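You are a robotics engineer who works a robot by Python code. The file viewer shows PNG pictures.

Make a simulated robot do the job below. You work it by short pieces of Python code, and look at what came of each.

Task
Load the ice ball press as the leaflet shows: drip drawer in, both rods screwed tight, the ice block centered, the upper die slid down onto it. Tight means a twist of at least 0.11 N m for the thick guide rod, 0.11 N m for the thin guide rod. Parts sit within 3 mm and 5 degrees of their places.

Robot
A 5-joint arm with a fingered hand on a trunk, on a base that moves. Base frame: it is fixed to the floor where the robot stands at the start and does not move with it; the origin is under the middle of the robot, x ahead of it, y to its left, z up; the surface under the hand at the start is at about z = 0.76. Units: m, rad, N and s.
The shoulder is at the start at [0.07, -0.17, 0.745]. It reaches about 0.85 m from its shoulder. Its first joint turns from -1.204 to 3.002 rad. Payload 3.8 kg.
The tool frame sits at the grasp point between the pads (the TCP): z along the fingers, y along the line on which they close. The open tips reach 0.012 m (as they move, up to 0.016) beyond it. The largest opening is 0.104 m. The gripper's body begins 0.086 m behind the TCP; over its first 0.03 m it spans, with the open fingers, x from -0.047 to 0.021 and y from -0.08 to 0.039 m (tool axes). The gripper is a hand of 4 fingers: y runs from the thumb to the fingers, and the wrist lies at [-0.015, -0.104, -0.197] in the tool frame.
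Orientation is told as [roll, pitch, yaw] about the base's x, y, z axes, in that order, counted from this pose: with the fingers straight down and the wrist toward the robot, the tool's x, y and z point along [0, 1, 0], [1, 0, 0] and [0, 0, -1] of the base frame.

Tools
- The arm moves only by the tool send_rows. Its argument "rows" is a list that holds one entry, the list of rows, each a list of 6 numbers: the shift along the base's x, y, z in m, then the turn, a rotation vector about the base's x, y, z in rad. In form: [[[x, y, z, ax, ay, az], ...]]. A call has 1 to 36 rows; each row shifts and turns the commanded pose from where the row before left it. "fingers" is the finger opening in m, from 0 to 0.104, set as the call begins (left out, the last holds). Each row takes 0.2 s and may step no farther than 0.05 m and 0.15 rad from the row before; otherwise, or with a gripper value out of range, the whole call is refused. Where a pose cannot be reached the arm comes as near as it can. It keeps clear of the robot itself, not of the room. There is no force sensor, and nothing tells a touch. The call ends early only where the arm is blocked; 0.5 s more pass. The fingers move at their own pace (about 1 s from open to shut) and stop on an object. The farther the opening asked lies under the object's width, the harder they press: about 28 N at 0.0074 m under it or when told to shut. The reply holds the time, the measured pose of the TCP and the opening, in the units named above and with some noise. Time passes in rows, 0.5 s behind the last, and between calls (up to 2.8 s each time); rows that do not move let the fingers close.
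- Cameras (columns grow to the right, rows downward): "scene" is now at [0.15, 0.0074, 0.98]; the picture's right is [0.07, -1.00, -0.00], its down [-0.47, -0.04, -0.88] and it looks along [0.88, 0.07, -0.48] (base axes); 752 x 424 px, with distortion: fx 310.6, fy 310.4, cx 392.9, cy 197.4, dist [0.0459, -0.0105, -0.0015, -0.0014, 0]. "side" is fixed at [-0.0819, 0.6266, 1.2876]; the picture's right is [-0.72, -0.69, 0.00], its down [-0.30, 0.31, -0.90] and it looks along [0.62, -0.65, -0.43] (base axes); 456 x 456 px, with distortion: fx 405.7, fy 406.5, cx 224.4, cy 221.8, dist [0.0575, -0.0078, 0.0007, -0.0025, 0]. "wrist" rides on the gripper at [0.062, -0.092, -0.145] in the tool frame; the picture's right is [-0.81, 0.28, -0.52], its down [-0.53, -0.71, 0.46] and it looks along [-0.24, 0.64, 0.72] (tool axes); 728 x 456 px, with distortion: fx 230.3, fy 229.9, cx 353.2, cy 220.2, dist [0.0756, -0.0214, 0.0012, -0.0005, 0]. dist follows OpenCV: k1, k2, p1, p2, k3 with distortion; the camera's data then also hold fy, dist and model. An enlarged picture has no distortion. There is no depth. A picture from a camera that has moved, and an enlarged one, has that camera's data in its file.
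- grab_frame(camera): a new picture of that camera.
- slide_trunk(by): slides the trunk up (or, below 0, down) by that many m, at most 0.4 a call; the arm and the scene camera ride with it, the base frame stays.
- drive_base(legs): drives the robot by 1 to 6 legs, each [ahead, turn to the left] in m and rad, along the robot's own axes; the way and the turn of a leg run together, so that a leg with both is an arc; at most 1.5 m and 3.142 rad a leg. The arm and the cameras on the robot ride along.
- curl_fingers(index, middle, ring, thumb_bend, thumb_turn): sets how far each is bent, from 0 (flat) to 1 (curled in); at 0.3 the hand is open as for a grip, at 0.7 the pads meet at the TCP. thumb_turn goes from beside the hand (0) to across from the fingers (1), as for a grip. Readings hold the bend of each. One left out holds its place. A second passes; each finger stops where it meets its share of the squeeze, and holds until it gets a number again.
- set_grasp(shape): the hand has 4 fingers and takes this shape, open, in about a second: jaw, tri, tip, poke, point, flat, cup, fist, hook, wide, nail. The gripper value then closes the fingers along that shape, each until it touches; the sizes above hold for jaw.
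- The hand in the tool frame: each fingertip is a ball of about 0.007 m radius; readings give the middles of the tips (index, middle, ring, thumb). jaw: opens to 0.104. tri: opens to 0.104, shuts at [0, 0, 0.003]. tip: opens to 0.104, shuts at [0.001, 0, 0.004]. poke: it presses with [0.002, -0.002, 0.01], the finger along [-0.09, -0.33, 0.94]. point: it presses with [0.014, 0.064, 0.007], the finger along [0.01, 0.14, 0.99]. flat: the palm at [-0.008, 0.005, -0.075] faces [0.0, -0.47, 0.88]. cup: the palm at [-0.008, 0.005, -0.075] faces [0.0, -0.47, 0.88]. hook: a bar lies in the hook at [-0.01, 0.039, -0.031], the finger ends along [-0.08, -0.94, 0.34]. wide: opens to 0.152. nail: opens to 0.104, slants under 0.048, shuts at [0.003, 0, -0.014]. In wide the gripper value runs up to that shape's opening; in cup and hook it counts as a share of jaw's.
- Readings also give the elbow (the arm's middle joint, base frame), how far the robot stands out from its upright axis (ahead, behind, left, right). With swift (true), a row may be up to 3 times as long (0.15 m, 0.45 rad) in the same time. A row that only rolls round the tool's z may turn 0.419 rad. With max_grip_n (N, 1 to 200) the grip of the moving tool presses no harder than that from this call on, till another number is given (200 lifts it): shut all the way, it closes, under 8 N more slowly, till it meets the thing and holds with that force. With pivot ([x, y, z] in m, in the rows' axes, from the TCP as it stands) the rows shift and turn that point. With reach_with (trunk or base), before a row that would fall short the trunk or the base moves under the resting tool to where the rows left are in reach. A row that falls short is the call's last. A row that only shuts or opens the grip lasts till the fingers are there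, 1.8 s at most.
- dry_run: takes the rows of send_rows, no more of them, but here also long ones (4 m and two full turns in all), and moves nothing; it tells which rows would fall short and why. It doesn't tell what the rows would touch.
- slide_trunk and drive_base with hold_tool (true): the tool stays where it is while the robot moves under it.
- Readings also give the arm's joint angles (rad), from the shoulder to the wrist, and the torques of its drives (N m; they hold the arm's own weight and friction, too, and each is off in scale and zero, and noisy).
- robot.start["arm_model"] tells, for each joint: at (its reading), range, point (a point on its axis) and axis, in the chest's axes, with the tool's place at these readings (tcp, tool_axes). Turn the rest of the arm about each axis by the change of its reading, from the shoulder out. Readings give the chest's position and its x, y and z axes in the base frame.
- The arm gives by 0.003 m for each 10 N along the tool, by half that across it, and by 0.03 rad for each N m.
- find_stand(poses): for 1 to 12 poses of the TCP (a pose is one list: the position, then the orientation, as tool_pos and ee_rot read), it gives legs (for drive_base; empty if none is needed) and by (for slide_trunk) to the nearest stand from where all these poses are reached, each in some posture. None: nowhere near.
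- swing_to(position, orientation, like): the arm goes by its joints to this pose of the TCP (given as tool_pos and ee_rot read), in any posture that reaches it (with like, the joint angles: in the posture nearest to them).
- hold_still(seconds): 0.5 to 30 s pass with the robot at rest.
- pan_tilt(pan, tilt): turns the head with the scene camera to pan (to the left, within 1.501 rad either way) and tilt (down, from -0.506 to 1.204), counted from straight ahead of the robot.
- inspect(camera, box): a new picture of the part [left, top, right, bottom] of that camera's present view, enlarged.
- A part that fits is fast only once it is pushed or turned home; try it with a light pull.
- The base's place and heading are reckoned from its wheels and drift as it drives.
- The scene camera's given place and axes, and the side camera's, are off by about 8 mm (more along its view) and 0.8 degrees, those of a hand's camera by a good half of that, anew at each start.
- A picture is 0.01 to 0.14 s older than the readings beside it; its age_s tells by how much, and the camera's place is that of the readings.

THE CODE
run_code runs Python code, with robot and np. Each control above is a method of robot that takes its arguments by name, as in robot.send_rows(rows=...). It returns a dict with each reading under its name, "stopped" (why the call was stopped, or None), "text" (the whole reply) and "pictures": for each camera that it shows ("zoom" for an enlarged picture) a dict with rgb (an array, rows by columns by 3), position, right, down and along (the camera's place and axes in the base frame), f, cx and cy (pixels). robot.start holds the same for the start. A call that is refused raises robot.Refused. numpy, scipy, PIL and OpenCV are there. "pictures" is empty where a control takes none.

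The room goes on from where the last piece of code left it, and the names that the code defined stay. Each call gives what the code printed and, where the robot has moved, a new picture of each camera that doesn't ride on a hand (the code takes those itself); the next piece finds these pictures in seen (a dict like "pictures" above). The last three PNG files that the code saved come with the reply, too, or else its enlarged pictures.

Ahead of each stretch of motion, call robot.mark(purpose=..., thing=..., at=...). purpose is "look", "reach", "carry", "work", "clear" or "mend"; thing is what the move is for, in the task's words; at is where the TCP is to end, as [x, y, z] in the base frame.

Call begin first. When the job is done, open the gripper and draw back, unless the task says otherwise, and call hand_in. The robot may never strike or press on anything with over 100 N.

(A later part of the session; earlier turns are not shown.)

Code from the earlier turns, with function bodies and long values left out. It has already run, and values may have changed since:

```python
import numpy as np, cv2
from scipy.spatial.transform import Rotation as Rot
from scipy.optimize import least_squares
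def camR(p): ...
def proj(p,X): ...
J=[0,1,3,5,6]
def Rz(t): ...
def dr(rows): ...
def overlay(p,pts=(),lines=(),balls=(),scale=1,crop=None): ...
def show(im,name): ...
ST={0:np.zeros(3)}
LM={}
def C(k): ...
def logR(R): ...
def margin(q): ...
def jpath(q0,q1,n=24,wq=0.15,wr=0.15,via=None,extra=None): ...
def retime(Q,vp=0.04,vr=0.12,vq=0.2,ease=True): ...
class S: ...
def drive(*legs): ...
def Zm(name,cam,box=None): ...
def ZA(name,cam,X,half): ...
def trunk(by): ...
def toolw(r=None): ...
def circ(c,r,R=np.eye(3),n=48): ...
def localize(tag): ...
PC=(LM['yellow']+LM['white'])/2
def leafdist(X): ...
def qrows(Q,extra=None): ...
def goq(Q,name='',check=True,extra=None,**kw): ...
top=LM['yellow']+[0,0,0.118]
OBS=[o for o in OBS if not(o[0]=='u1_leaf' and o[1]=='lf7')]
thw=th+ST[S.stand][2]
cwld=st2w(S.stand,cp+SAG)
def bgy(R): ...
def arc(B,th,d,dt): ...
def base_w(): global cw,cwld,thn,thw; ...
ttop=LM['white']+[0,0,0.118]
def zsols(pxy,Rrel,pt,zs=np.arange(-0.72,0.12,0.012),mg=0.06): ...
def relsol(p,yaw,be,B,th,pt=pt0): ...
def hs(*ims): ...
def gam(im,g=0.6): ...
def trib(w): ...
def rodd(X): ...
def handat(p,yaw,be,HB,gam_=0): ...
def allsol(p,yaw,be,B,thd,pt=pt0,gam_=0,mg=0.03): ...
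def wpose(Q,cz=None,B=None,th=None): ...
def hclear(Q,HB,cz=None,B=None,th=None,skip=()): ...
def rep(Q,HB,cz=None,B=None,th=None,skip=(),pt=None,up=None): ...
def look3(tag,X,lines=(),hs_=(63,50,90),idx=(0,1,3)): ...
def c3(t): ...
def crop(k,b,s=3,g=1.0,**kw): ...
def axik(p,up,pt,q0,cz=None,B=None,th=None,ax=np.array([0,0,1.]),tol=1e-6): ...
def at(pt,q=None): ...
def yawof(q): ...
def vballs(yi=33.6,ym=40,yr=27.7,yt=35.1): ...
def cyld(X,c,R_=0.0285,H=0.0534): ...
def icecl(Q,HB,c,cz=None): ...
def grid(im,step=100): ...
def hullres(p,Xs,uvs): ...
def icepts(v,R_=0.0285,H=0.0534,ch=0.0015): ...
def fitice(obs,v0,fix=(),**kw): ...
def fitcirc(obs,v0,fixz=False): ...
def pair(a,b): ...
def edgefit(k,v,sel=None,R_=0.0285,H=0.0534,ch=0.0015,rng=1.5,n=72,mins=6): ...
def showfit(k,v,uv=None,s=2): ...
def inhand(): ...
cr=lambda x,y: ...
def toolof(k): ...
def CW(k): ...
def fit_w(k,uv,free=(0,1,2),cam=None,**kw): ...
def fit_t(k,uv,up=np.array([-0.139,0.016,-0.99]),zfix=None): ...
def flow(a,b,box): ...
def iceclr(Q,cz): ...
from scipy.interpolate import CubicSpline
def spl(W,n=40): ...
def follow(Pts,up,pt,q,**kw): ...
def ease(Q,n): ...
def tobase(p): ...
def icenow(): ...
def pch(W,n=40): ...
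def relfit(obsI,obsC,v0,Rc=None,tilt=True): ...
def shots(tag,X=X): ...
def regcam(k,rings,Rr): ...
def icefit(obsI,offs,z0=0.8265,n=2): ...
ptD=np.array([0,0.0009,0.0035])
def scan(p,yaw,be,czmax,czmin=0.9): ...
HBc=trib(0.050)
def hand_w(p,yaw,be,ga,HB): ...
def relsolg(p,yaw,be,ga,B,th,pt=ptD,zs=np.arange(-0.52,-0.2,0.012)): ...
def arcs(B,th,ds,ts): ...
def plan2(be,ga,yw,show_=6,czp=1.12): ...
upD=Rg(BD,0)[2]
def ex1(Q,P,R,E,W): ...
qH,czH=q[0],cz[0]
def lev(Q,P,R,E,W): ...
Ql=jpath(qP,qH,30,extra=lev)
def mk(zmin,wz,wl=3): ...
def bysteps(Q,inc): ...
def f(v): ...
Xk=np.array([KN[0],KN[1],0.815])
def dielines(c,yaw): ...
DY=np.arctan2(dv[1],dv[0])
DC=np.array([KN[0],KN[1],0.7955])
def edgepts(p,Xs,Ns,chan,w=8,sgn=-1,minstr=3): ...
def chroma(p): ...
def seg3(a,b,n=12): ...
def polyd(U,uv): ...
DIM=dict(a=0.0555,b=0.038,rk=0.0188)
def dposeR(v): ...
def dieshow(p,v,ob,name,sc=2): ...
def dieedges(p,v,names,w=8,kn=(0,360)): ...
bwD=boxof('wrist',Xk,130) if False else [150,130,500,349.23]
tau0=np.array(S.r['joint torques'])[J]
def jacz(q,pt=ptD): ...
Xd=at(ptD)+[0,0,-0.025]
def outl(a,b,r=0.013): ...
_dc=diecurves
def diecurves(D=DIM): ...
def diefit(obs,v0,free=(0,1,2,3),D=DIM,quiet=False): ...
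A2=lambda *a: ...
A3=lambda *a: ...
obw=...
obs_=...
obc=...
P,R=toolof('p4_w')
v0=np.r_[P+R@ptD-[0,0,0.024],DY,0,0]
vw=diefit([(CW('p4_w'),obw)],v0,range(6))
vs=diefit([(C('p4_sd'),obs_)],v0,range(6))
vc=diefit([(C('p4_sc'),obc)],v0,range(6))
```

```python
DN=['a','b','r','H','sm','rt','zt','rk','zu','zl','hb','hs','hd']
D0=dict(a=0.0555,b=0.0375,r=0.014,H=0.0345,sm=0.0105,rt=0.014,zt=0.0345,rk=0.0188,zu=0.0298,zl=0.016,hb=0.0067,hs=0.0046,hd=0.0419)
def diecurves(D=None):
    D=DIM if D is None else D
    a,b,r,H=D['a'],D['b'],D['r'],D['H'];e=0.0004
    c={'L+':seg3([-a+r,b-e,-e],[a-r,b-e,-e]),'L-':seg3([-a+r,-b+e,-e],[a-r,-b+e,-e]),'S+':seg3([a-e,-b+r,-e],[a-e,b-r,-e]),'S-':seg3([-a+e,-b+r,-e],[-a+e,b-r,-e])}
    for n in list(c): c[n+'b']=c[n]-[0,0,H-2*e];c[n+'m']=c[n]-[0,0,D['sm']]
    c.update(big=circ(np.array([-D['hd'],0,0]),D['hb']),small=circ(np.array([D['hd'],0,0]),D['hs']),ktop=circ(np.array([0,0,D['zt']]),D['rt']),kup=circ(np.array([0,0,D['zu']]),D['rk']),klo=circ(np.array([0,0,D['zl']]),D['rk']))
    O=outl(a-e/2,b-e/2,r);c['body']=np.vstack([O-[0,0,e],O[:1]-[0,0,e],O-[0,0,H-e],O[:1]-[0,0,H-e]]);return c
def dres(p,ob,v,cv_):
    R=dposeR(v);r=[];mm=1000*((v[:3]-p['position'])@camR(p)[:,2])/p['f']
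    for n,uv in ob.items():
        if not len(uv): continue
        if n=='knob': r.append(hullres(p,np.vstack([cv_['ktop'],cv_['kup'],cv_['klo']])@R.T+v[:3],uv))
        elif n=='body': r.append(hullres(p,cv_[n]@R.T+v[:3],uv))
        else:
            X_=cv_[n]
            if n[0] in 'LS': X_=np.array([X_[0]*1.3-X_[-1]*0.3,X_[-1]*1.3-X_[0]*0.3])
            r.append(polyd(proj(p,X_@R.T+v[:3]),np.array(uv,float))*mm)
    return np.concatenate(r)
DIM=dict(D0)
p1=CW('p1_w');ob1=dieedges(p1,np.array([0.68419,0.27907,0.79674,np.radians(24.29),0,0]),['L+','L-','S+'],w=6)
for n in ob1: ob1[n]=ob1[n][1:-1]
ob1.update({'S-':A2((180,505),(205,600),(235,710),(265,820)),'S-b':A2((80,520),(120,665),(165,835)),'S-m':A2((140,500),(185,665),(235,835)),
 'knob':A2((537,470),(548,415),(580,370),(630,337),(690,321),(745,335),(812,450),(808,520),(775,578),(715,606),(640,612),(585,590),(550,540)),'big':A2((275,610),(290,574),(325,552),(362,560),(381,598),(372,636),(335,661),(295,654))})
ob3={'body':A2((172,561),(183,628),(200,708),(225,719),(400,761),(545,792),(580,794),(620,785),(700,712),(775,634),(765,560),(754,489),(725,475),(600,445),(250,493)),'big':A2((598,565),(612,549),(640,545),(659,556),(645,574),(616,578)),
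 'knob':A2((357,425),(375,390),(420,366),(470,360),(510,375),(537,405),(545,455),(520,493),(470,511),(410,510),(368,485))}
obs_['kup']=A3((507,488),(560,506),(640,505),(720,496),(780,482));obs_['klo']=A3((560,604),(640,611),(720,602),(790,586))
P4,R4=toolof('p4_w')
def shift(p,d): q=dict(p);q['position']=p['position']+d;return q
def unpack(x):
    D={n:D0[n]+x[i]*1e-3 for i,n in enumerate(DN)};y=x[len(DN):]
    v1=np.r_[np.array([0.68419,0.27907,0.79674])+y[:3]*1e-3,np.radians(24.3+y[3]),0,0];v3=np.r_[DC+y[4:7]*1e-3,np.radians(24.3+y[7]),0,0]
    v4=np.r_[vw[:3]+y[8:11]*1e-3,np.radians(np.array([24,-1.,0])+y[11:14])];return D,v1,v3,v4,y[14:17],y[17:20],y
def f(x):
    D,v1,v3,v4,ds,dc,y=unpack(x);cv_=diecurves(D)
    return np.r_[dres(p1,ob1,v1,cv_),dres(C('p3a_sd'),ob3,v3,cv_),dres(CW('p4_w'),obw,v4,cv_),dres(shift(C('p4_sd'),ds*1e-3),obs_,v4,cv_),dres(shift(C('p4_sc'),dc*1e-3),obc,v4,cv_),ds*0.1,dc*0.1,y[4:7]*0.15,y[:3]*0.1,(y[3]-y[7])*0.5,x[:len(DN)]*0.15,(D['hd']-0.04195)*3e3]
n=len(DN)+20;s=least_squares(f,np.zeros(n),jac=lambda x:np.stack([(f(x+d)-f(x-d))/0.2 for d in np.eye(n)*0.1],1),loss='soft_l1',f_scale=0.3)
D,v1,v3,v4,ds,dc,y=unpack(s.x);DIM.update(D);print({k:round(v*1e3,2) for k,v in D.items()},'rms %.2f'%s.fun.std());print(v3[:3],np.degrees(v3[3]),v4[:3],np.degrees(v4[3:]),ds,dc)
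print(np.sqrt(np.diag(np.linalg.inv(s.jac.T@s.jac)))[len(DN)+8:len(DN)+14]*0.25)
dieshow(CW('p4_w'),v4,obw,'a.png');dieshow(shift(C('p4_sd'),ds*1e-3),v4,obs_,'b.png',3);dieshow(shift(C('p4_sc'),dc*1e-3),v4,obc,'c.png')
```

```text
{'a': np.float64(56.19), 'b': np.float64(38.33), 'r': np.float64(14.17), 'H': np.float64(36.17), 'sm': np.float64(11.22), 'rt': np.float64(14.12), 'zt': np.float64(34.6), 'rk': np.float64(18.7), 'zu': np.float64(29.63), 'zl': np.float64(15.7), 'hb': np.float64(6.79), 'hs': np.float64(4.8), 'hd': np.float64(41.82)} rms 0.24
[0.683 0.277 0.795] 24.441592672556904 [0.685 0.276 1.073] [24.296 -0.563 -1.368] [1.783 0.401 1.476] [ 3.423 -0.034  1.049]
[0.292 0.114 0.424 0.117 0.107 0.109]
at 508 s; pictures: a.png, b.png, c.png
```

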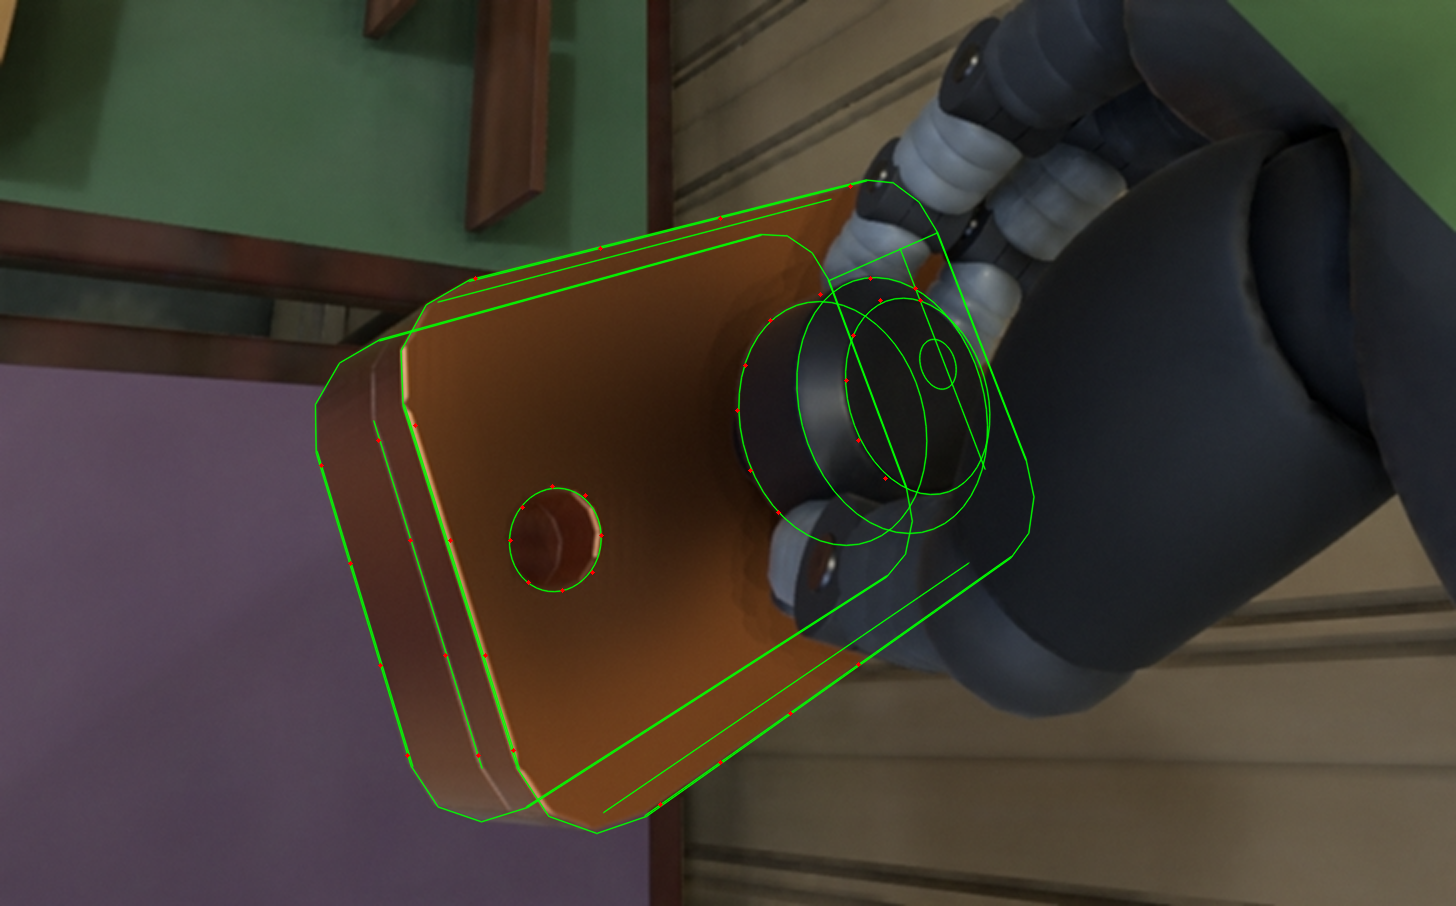

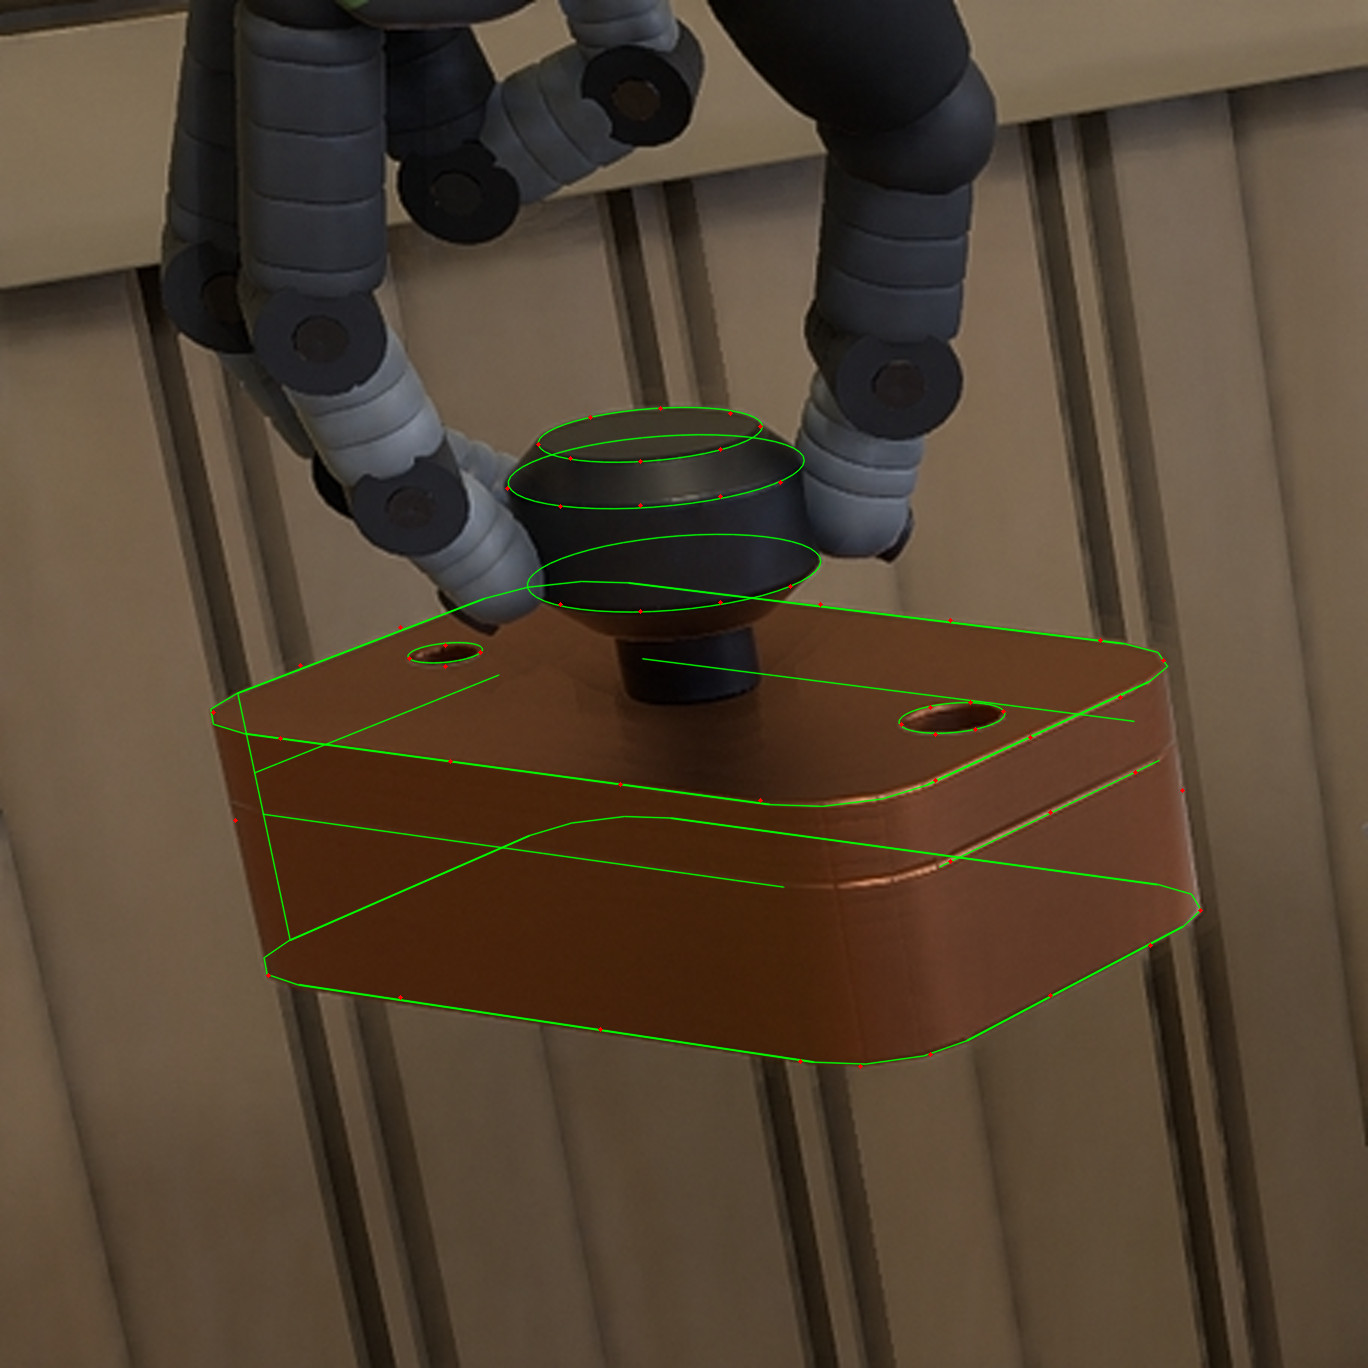

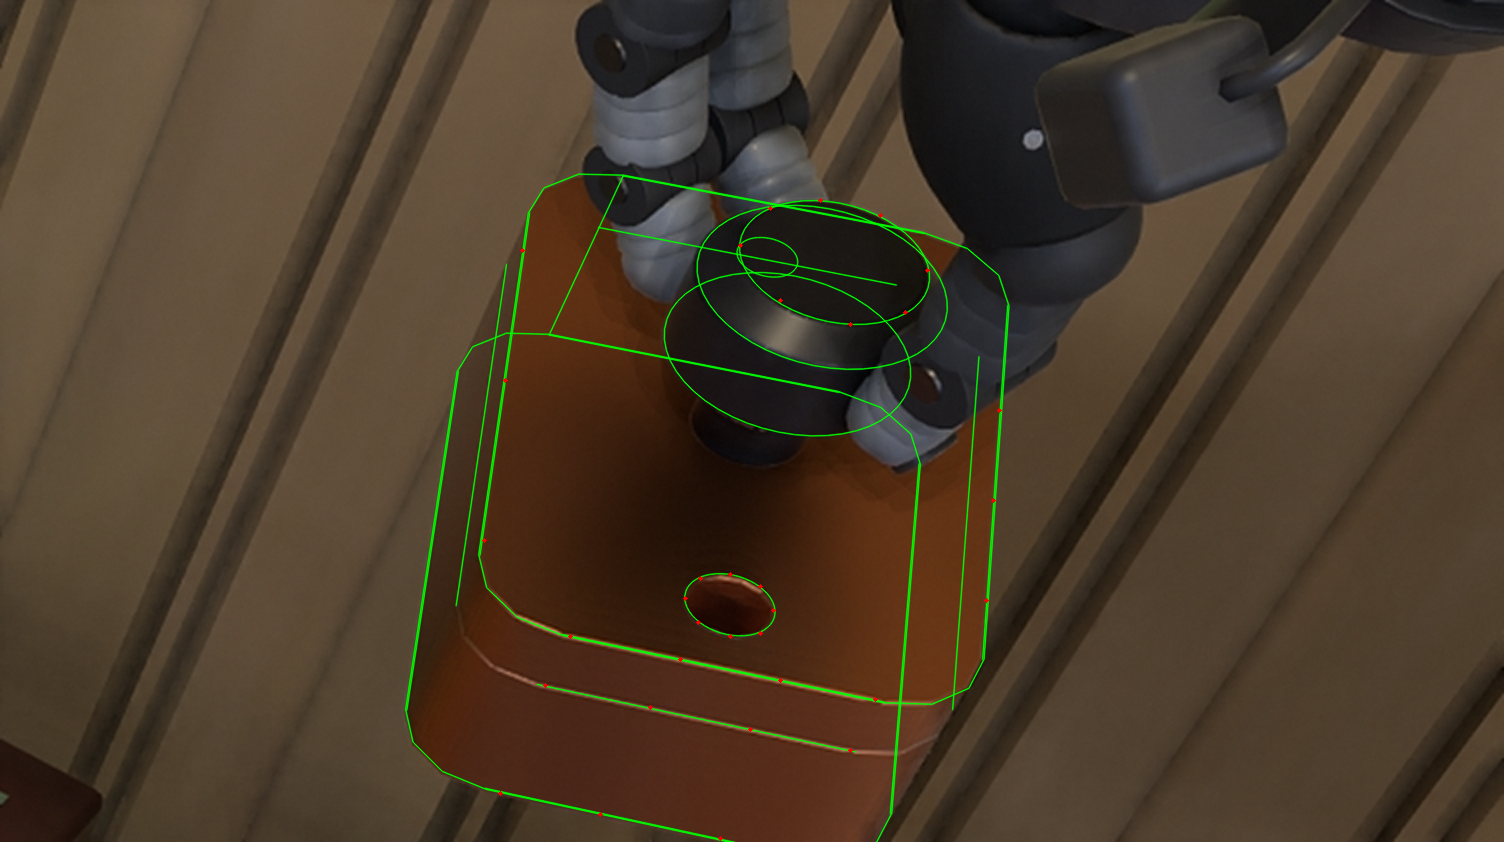

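```python
Rdt=R4.T@dposeR(v4);cdt=(v4[:3]-P4)@R4;upE=Rdt[:,2];ptB=cdt-0.036*upE
dr_=ttop-top;RY=np.arctan2(dr_[1],dr_[0]);print(np.degrees(RY),cdt,upE,ptB)
def diesolve(pB,Rd,q0,B=None,th=None):
    """joints and chest height that put the die's bottom middle at pB with orientation Rd"""
    def f(x):
        Pw,Rw,_,_=wpose(x[:5],x[5],B,th);return np.r_[(Pw[0]+Rw[0]@ptB-pB)*5,logR(Rw[0]@Rdt@Rd.T)]
    s=least_squares(f,np.r_[q0,S.cz],method='lm',xtol=1e-13,ftol=1e-13);assert np.linalg.norm(s.fun)<1e-6;return s.x[:5],s.x[5]
offw=np.array([0.0,0.002,-0.0025])
for d in(0.28,0.29,0.30,0.31,0.32,0.33,0.34):
    B,T=arc(cwld[:2],thw,-d,0);q,cz=diesolve(np.array([PC[0],PC[1],0.9585])-offw,Rz(RY),qH,B,T);print(d,B.round(3),cz.round(4),q.round(3))
```

```text
-87.2189802901291 [0.005 0.    0.025] [-0.184 -0.006 -0.983] [0.011 0.001 0.061]
0.28 [-0.143 -0.245] 1.582 [ 0.456  0.619  0.588 -1.522  1.826]
0.29 [-0.144 -0.255] 1.5667 [ 0.465  0.626  0.633 -1.574  1.817]
0.3 [-0.145 -0.265] 1.5495 [ 0.476  0.635  0.681 -1.631  1.805]
0.31 [-0.146 -0.275] 1.5297 [ 0.489  0.646  0.733 -1.693  1.792]
0.32 [-0.147 -0.285] 1.5064 [ 0.504  0.66   0.79  -1.763  1.776]
0.33 [-0.148 -0.295] 1.4771 [ 0.524  0.678  0.858 -1.846  1.754]
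0.34 [-0.149 -0.305] 1.4347 [ 0.553  0.707  0.95  -1.961  1.719]
at 508 s; pictures: none, as the robot has not moved
```

```python
for t in(-24,-18,-12,-6,0,6,12,18):
    okd=[];q=qH.copy()
    for d in np.arange(0.05,0.60,0.004):
        B,T=arc(cwld[:2],thw,-d,np.radians(t))
        try: q_,cz=diesolve(np.array([PC[0],PC[1],0.950])-offw,Rz(RY),qH,B,T)
        except AssertionError: continue
        if cz<1.483 and margin(q_)>0.04 and abs(q_-qH).max()<0.8: okd.append((d,cz,q_,B))
    if okd: print(t,'d %.3f..%.3f'%(okd[0][0],okd[-1][0]),'cz %.3f..%.3f'%(okd[0][1],okd[-1][1]),okd[0][2].round(2),okd[-1][2].round(2),okd[0][3].round(3))
```

```text
-18 d 0.150..0.150 cz 1.473..1.473 [ 0.25  0.63  1.37 -1.96  1.66] [ 0.25  0.63  1.37 -1.96  1.66] [-0.155 -0.111]
-12 d 0.214..0.218 cz 1.472..1.460 [ 0.34  0.64  1.2  -1.93  1.69] [ 0.36  0.64  1.22 -1.96  1.68] [-0.16  -0.175]
-6 d 0.274..0.278 cz 1.472..1.458 [ 0.43  0.65  1.03 -1.89  1.72] [ 0.45  0.66  1.06 -1.93  1.71] [-0.157 -0.237]
0 d 0.326..0.338 cz 1.481..1.437 [ 0.52  0.67  0.83 -1.81  1.76] [ 0.55  0.7   0.93 -1.93  1.73] [-0.148 -0.291]
6 d 0.378..0.394 cz 1.474..1.406 [ 0.6   0.7   0.67 -1.77  1.79] [ 0.64  0.75  0.83 -1.96  1.74] [-0.133 -0.344]
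12 d 0.418..0.442 cz 1.482..1.399 [ 0.68  0.73  0.46 -1.68  1.82] [ 0.71  0.79  0.69 -1.93  1.77] [-0.112 -0.383]
18 d 0.458..0.486 cz 1.476..1.395 [ 0.75  0.78  0.3  -1.62  1.85] [ 0.77  0.83  0.55 -1.89  1.8 ] [-0.088 -0.421]
at 508 s; pictures: none, as the robot has not moved
```

```python
dback=0.3325
Bh,Th=arc(cwld[:2],thw,-dback,0);qH,czH=diesolve(np.array([PC[0],PC[1],0.9585])-offw,Rz(RY),qH,Bh,Th);print(qH,czH)
def ex(Q,P,R,E,W):
    s=np.linspace(0,1,len(Q))[1:-1,None];up=upD*(1-s)+upE*s
    return np.r_[3*np.cross(np.einsum('nij,nj->ni',R[1:-1],up),[0,0,1.])[:,:2].ravel(),np.maximum(0,0.955-1.465-P[1:-1,2])]
Ql3=jpath(S.q,qH,24,via=CubicSpline(np.linspace(0,1,31),Ql)(np.linspace(0,1,25)),extra=ex)
Qr=retime(Ql3,vp=0.03,vr=0.11,vq=0.14)
rep(Qr,HBc,skip=('ice',),pt=ptB,up=upE)
Pw,Rw,_,_=wpose(Qr);Xb=np.einsum('nij,kj->nki',Rw@Rdt,diecurves()['body'])+(Pw+Rw@cdt)[:,None]
print('die to rods',(rodd(Xb).min(1)*1e3).round(),'leaf',(leafdist(Xb).min()*1e3).round(),'lowest',Xb[...,2].min())
rows,_=qrows(Qr);print(len(rows),dr(rows))
```

```text
[ 0.53   0.684  0.878 -1.871  1.747] 1.4682777000246359
0 [0.685 0.276 1.038] b -12.0 g 0.0 yaw 64.6 [-1.03  1.65  0.86  0.34  1.83] leaf 107 tilt 1.4
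1 [0.676 0.276 1.026] b -12.0 g 0.0 yaw 64.6 [-1.02  1.64  0.9   0.29  1.82] leaf 103 tilt 1.4
2 [0.656 0.276 1.004] b -11.9 g 0.0 yaw 64.4 [-1.01  1.61  1.    0.2   1.79] leaf 100 tilt 1.4
3 [0.635 0.274 0.984] b -11.9 g 0.0 yaw 64.0 [-1.    1.58  1.09  0.1   1.77] leaf 104 tilt 1.3
4 [0.613 0.272 0.966] b -11.8 g 0.1 yaw 63.4 [-0.99  1.55  1.18  0.01  1.74] leaf 111 tilt 1.2
5 [0.589 0.269 0.949] b -11.8 g 0.1 yaw 62.7 [-0.98  1.51  1.28 -0.09  1.71] leaf 119 tilt 1.2
6 [0.564 0.265 0.934] b -11.7 g 0.1 yaw 61.7 [-0.97  1.47  1.37 -0.19  1.68] leaf 129 tilt 1.1
7 [0.538 0.26  0.921] b -11.6 g 0.1 yaw 60.5 [-0.96  1.43  1.46 -0.3   1.65] leaf 141 tilt 1.1
8 [0.512 0.255 0.91 ] b -11.6 g 0.1 yaw 59.0 [-0.94  1.37  1.55 -0.4   1.62] rods 137 tilt 1.0
9 [0.484 0.25  0.902] b -11.5 g 0.1 yaw 57.1 [-0.92  1.31  1.63 -0.51  1.58] rods 127 tilt 0.9
10 [0.457 0.245 0.894] b -11.5 g 0.1 yaw 54.7 [-0.89  1.24  1.72 -0.63  1.54] rods 123 tilt 0.9
11 [0.428 0.242 0.889] b -11.4 g 0.1 yaw 51.4 [-0.85  1.15  1.8  -0.76  1.48] rods 128 tilt 0.8
12 [0.404 0.241 0.885] b -11.3 g 0.1 yaw 47.1 [-0.79  1.05  1.86 -0.9   1.43] rods 139 tilt 0.8
13 [0.386 0.247 0.883] b -11.3 g 0.1 yaw 41.6 [-0.71  0.94  1.9  -1.03  1.38] rods 149 tilt 0.7
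14 [0.376 0.258 0.881] b -11.2 g 0.1 yaw 35.5 [-0.61  0.85  1.9  -1.16  1.35] rods 162 tilt 0.7
15 [0.373 0.271 0.882] b -11.2 g 0.2 yaw 29.4 [-0.51  0.79  1.88 -1.27  1.34] table 169 tilt 0.6
16 [0.376 0.286 0.883] b -11.1 g 0.2 yaw 23.3 [-0.42  0.74  1.84 -1.37  1.34] table 170 tilt 0.6
17 [0.382 0.3   0.885] b -11.1 g 0.2 yaw 17.2 [-0.32  0.71  1.79 -1.45  1.35] table 172 tilt 0.5
18 [0.39  0.313 0.887] b -11.1 g 0.2 yaw 11.0 [-0.23  0.68  1.73 -1.52  1.38] table 175 tilt 0.5
19 [0.4   0.325 0.89 ] b -11.0 g 0.3 yaw 4.9 [-0.15  0.67  1.65 -1.58  1.41] stand 176 tilt 0.4
20 [0.41  0.335 0.893] b -11.0 g 0.3 yaw -1.2 [-0.06  0.65  1.57 -1.63  1.44] stand 176 tilt 0.4
21 [0.421 0.345 0.898] b -10.9 g 0.3 yaw -7.4 [ 0.02  0.65  1.49 -1.68  1.47] stand 178 tilt 0.3
22 [0.432 0.354 0.904] b -10.9 g 0.3 yaw -13.5 [ 0.1   0.64  1.4  -1.72  1.51] stand 182 tilt 0.3
23 [0.443 0.361 0.912] b -10.8 g 0.3 yaw -19.6 [ 0.18  0.64  1.31 -1.76  1.55] stand 188 tilt 0.2
24 [0.454 0.368 0.92 ] b -10.8 g 0.3 yaw -25.7 [ 0.26  0.65  1.22 -1.79  1.59] stand 195 tilt 0.2
25 [0.465 0.372 0.93 ] b -10.7 g 0.3 yaw -31.9 [ 0.34  0.65  1.12 -1.82  1.64] stand 204 tilt 0.1
26 [0.475 0.375 0.94 ] b -10.7 g 0.3 yaw -38.0 [ 0.42  0.66  1.02 -1.84  1.68] stand 214 tilt 0.1
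27 [0.486 0.376 0.952] b -10.6 g 0.4 yaw -44.1 [ 0.49  0.68  0.93 -1.86  1.72] stand 224 tilt 0.0
28 [0.49  0.375 0.958] b -10.6 g 0.4 yaw -47.2 [ 0.53  0.68  0.88 -1.87  1.75] stand 229 tilt 0.0
die to rods [247. 236. 215. 193. 173. 155. 138. 124. 112. 107. 108. 119. 115. 119. 128. 139. 150. 160. 169. 177. 184. 191. 199. 205. 212. 217. 221. 224. 225.] leaf 68.0 lowest 0.880986589875152
28 every row is in reach
at 508 s; pictures: scene, side
```

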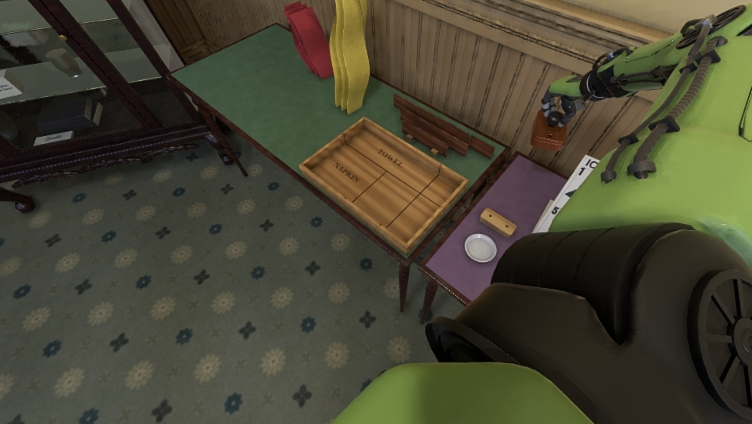

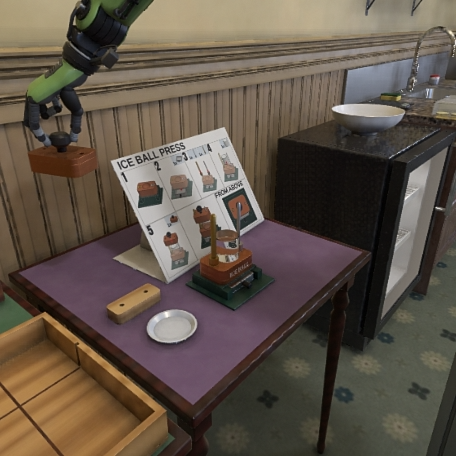

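```python
goq(Qr,'turn die')
def dienow(k=None):
    P,R=toolw() if k is None else toolof(k);Rd=R@Rdt;u=Rd[:,2];rx,ry=-np.arcsin(u[1]),np.arcsin(u[0]);Rr_=Rot.from_rotvec([rx,ry,0]).as_matrix().T@Rd
    return np.r_[P+R@cdt,np.arctan2(Rr_[1,0],Rr_[0,0]),rx,ry]
v=dienow();print(v[:3],np.degrees(v[3:]),at(cdt))
Zm('q0_w','wrist',[170,190,470,377.9]);ZA('q0_sd','side',v[:3],62)
show(hs(crop('p4_w',(140,20,560,430),2),crop('q0_w',(140,20,560,430),2)),'a.png');dieshow(C('q0_sd'),v,{},'b.png',3)
```

```text
t 514.7 tcp [0.478 0.391 1.019] rpy [-10.9   0.7 -46.3] open 0.0259 | cz 1.4650 (1.4660) th 85.96 | meas-cmd [-0.3  4.3 -1.3] [ 0.08  0.46 -0.26] dq [ 0.011 -0.005 -0.016  0.005  0.   ] tau [12.27 12.22  4.32 -0.59  0.13]
[0.491 0.379 0.993] [-87.494   0.09    0.454] [0.491 0.375 0.994]
at 515 s; pictures: scene, side, a.png, b.png
```

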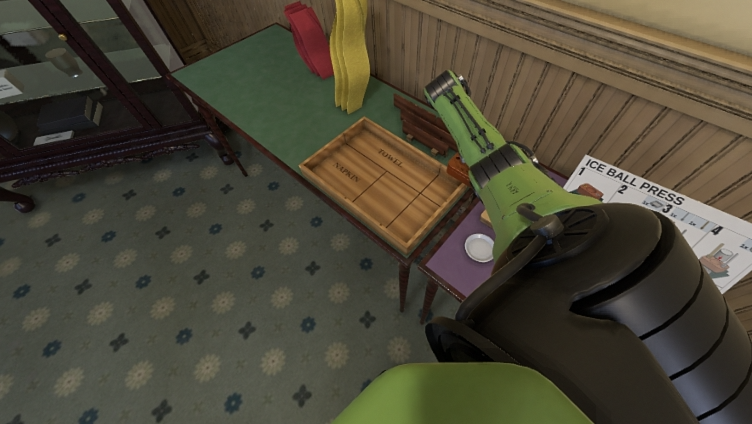

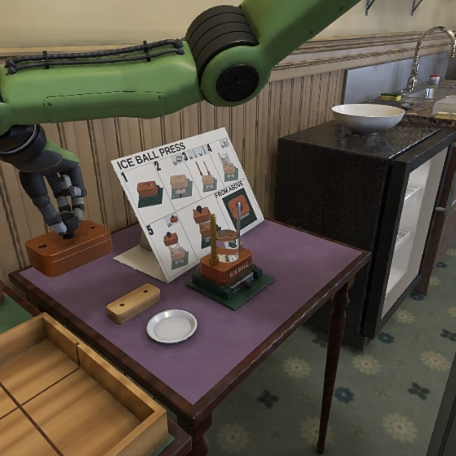

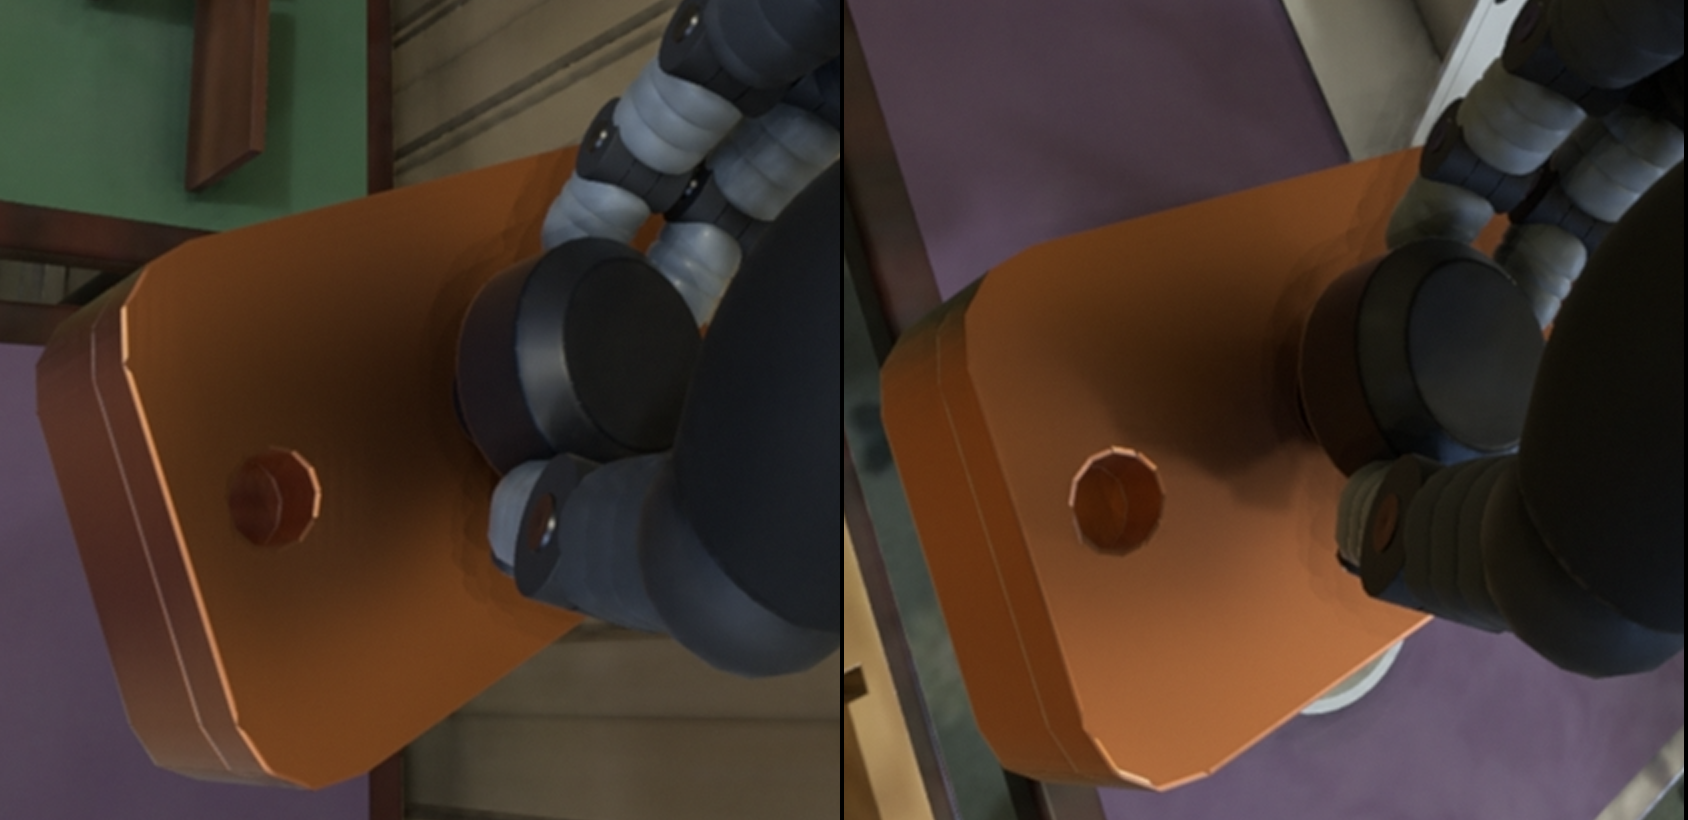

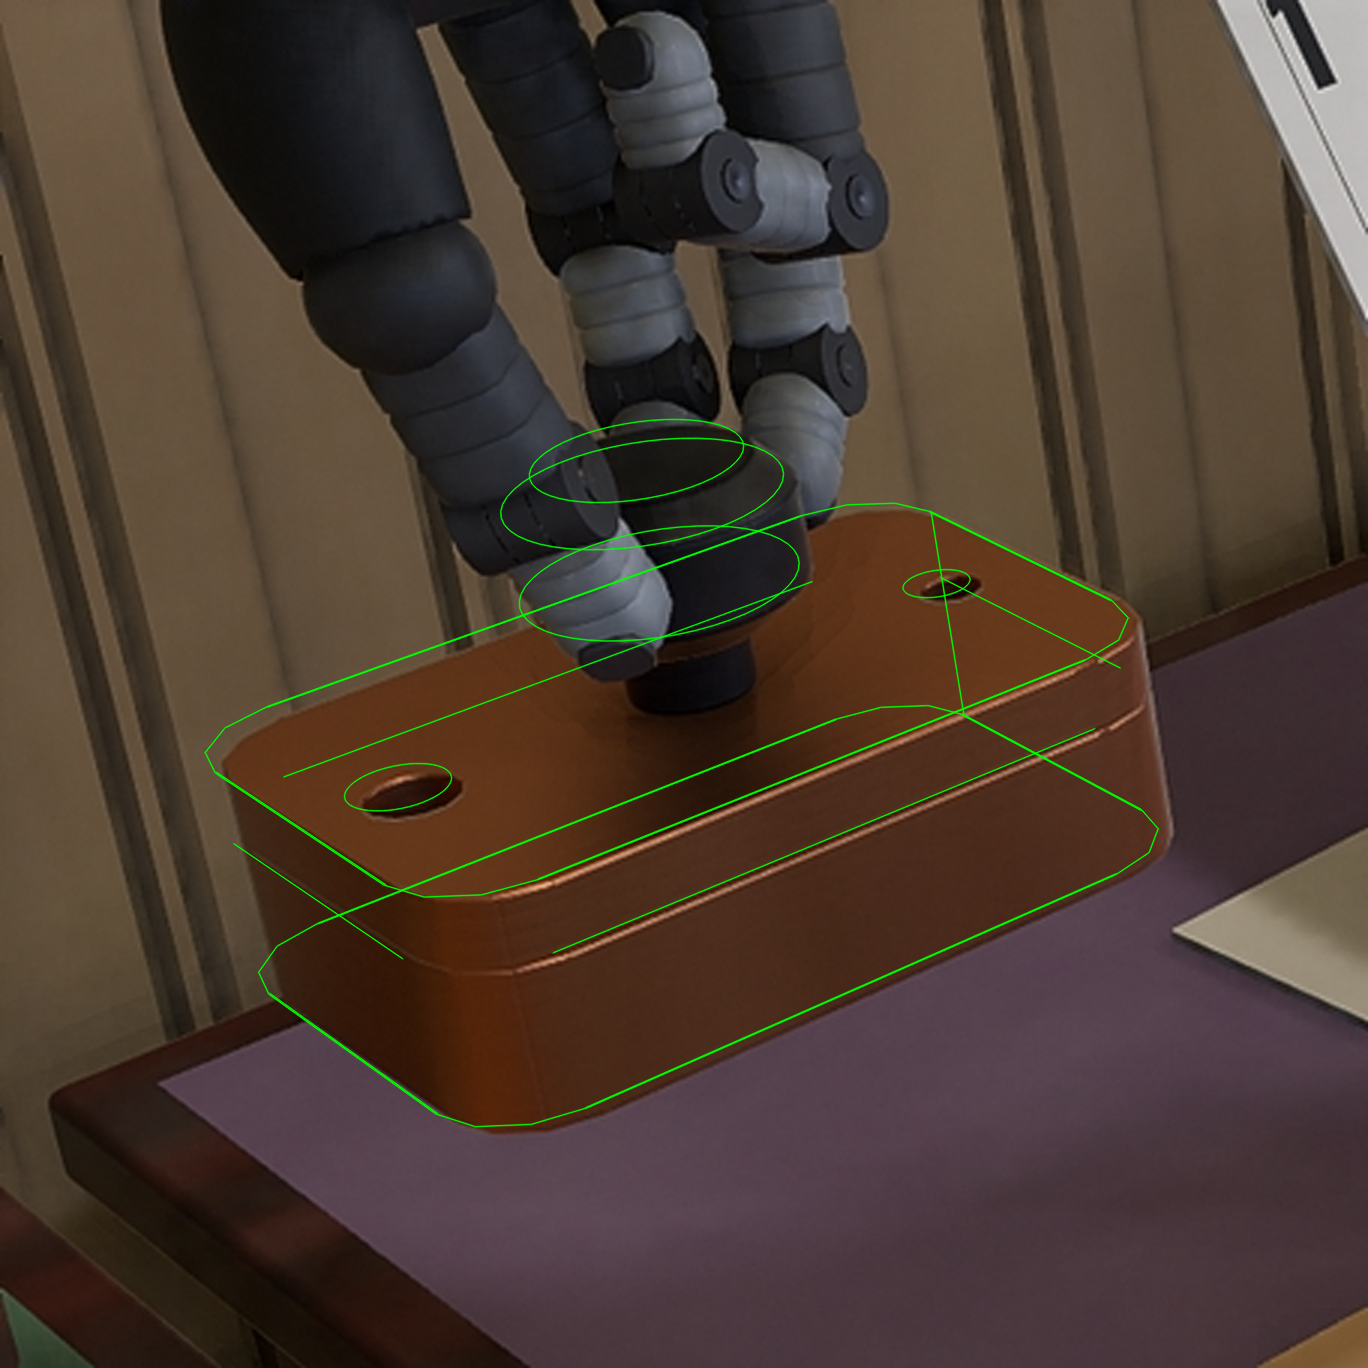

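```python
cw7=cwld.copy()
drive((-0.330,0.0))
ST[S.stand]=ST[6].copy();print(base_w())
localize('r0')
ob=[(k,LM[n] if isinstance(n,str) else n,uv,s_) for (k,n,uv,s_) in OBS if k=='r0_leaf'] if isinstance(OBS,list) else None
print(type(OBS),(OBS[-1] if isinstance(OBS,list) else list(OBS.items())[-1]))
```

```text
t 517.5 tcp [0.454 0.06  1.019] rpy [-10.9   0.6 -46. ] open 0.0237 | cz 1.4650 (1.4670) th 86.07 | meas-cmd [-0.9  0.8 -1.4] [-0.04  0.42 -0.08] dq [ 0.009 -0.003 -0.012  0.002 -0.002] tau [12.7  12.15  3.82 -0.56  0.1 ]
(array([-0.146, -0.289,  1.464]), np.float64(84.88695994480815))
r0_leaf leaflet matches 3
<class 'list'> ('r0_leaf', 'lf23', array([541.767, 444.799]), 1.0)
at 517 s; pictures: scene, side, 1818_zoom.png, 1820_zoom.png
```

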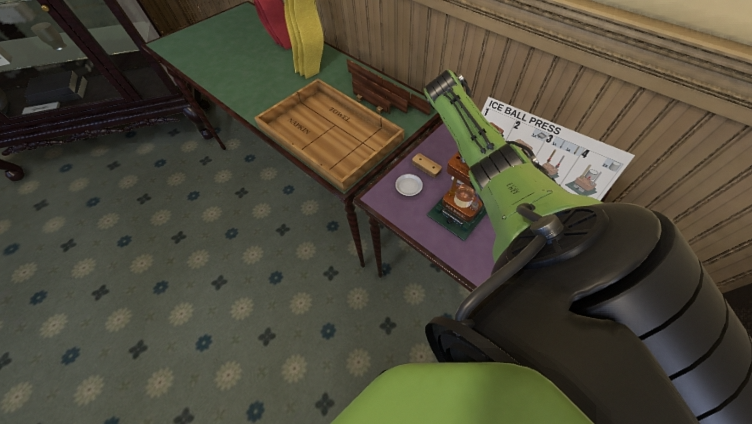

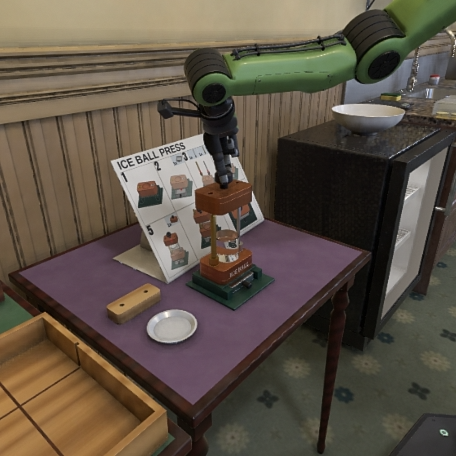

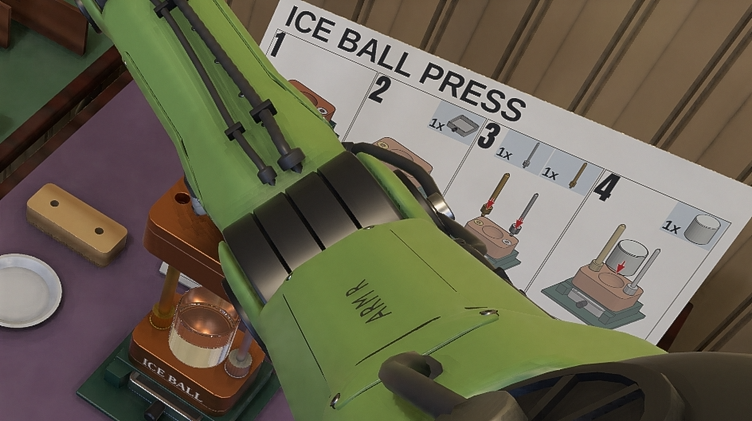

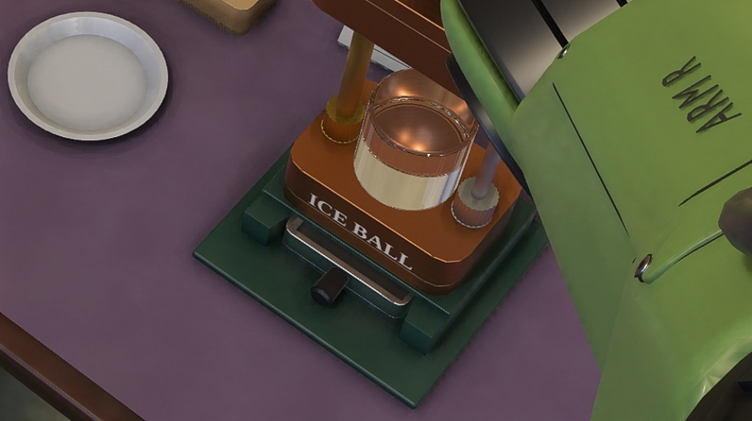

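```python
v=dienow();print(v[:3],np.degrees(v[3:]),S.r['fingertips'],S.r['bend'])
XH=np.array([PC[0],PC[1],0.935])
def shotsD(tag,z=0.935):
    ZA(tag+'_sd','side',np.array([PC[0],PC[1],z+0.005]),50);ZA(tag+'_sc','scene',np.array([PC[0],PC[1],z-0.02]),62);Zm(tag+'_w','wrist',[150,170,490,383])
    show(overlay(C(tag+'_sd'),scale=3),'a.png');show(overlay(C(tag+'_sc'),scale=2),'b.png');show(overlay(C(tag+'_w'),scale=2),'c.png')
shotsD('r1')
```

```text
[0.461 0.054 0.993] [-87.215  -0.035   0.419] [[0.0091, 0.0205, 0.0044], [-0.0071, 0.0205, 0.0037], [-0.0248, -0.0044, -0.0653], [0.0009, -0.0236, 0.0028]] [0.58, 0.6, 1.0, 0.57, 1.0]
at 517 s; pictures: a.png, b.png, c.png
```

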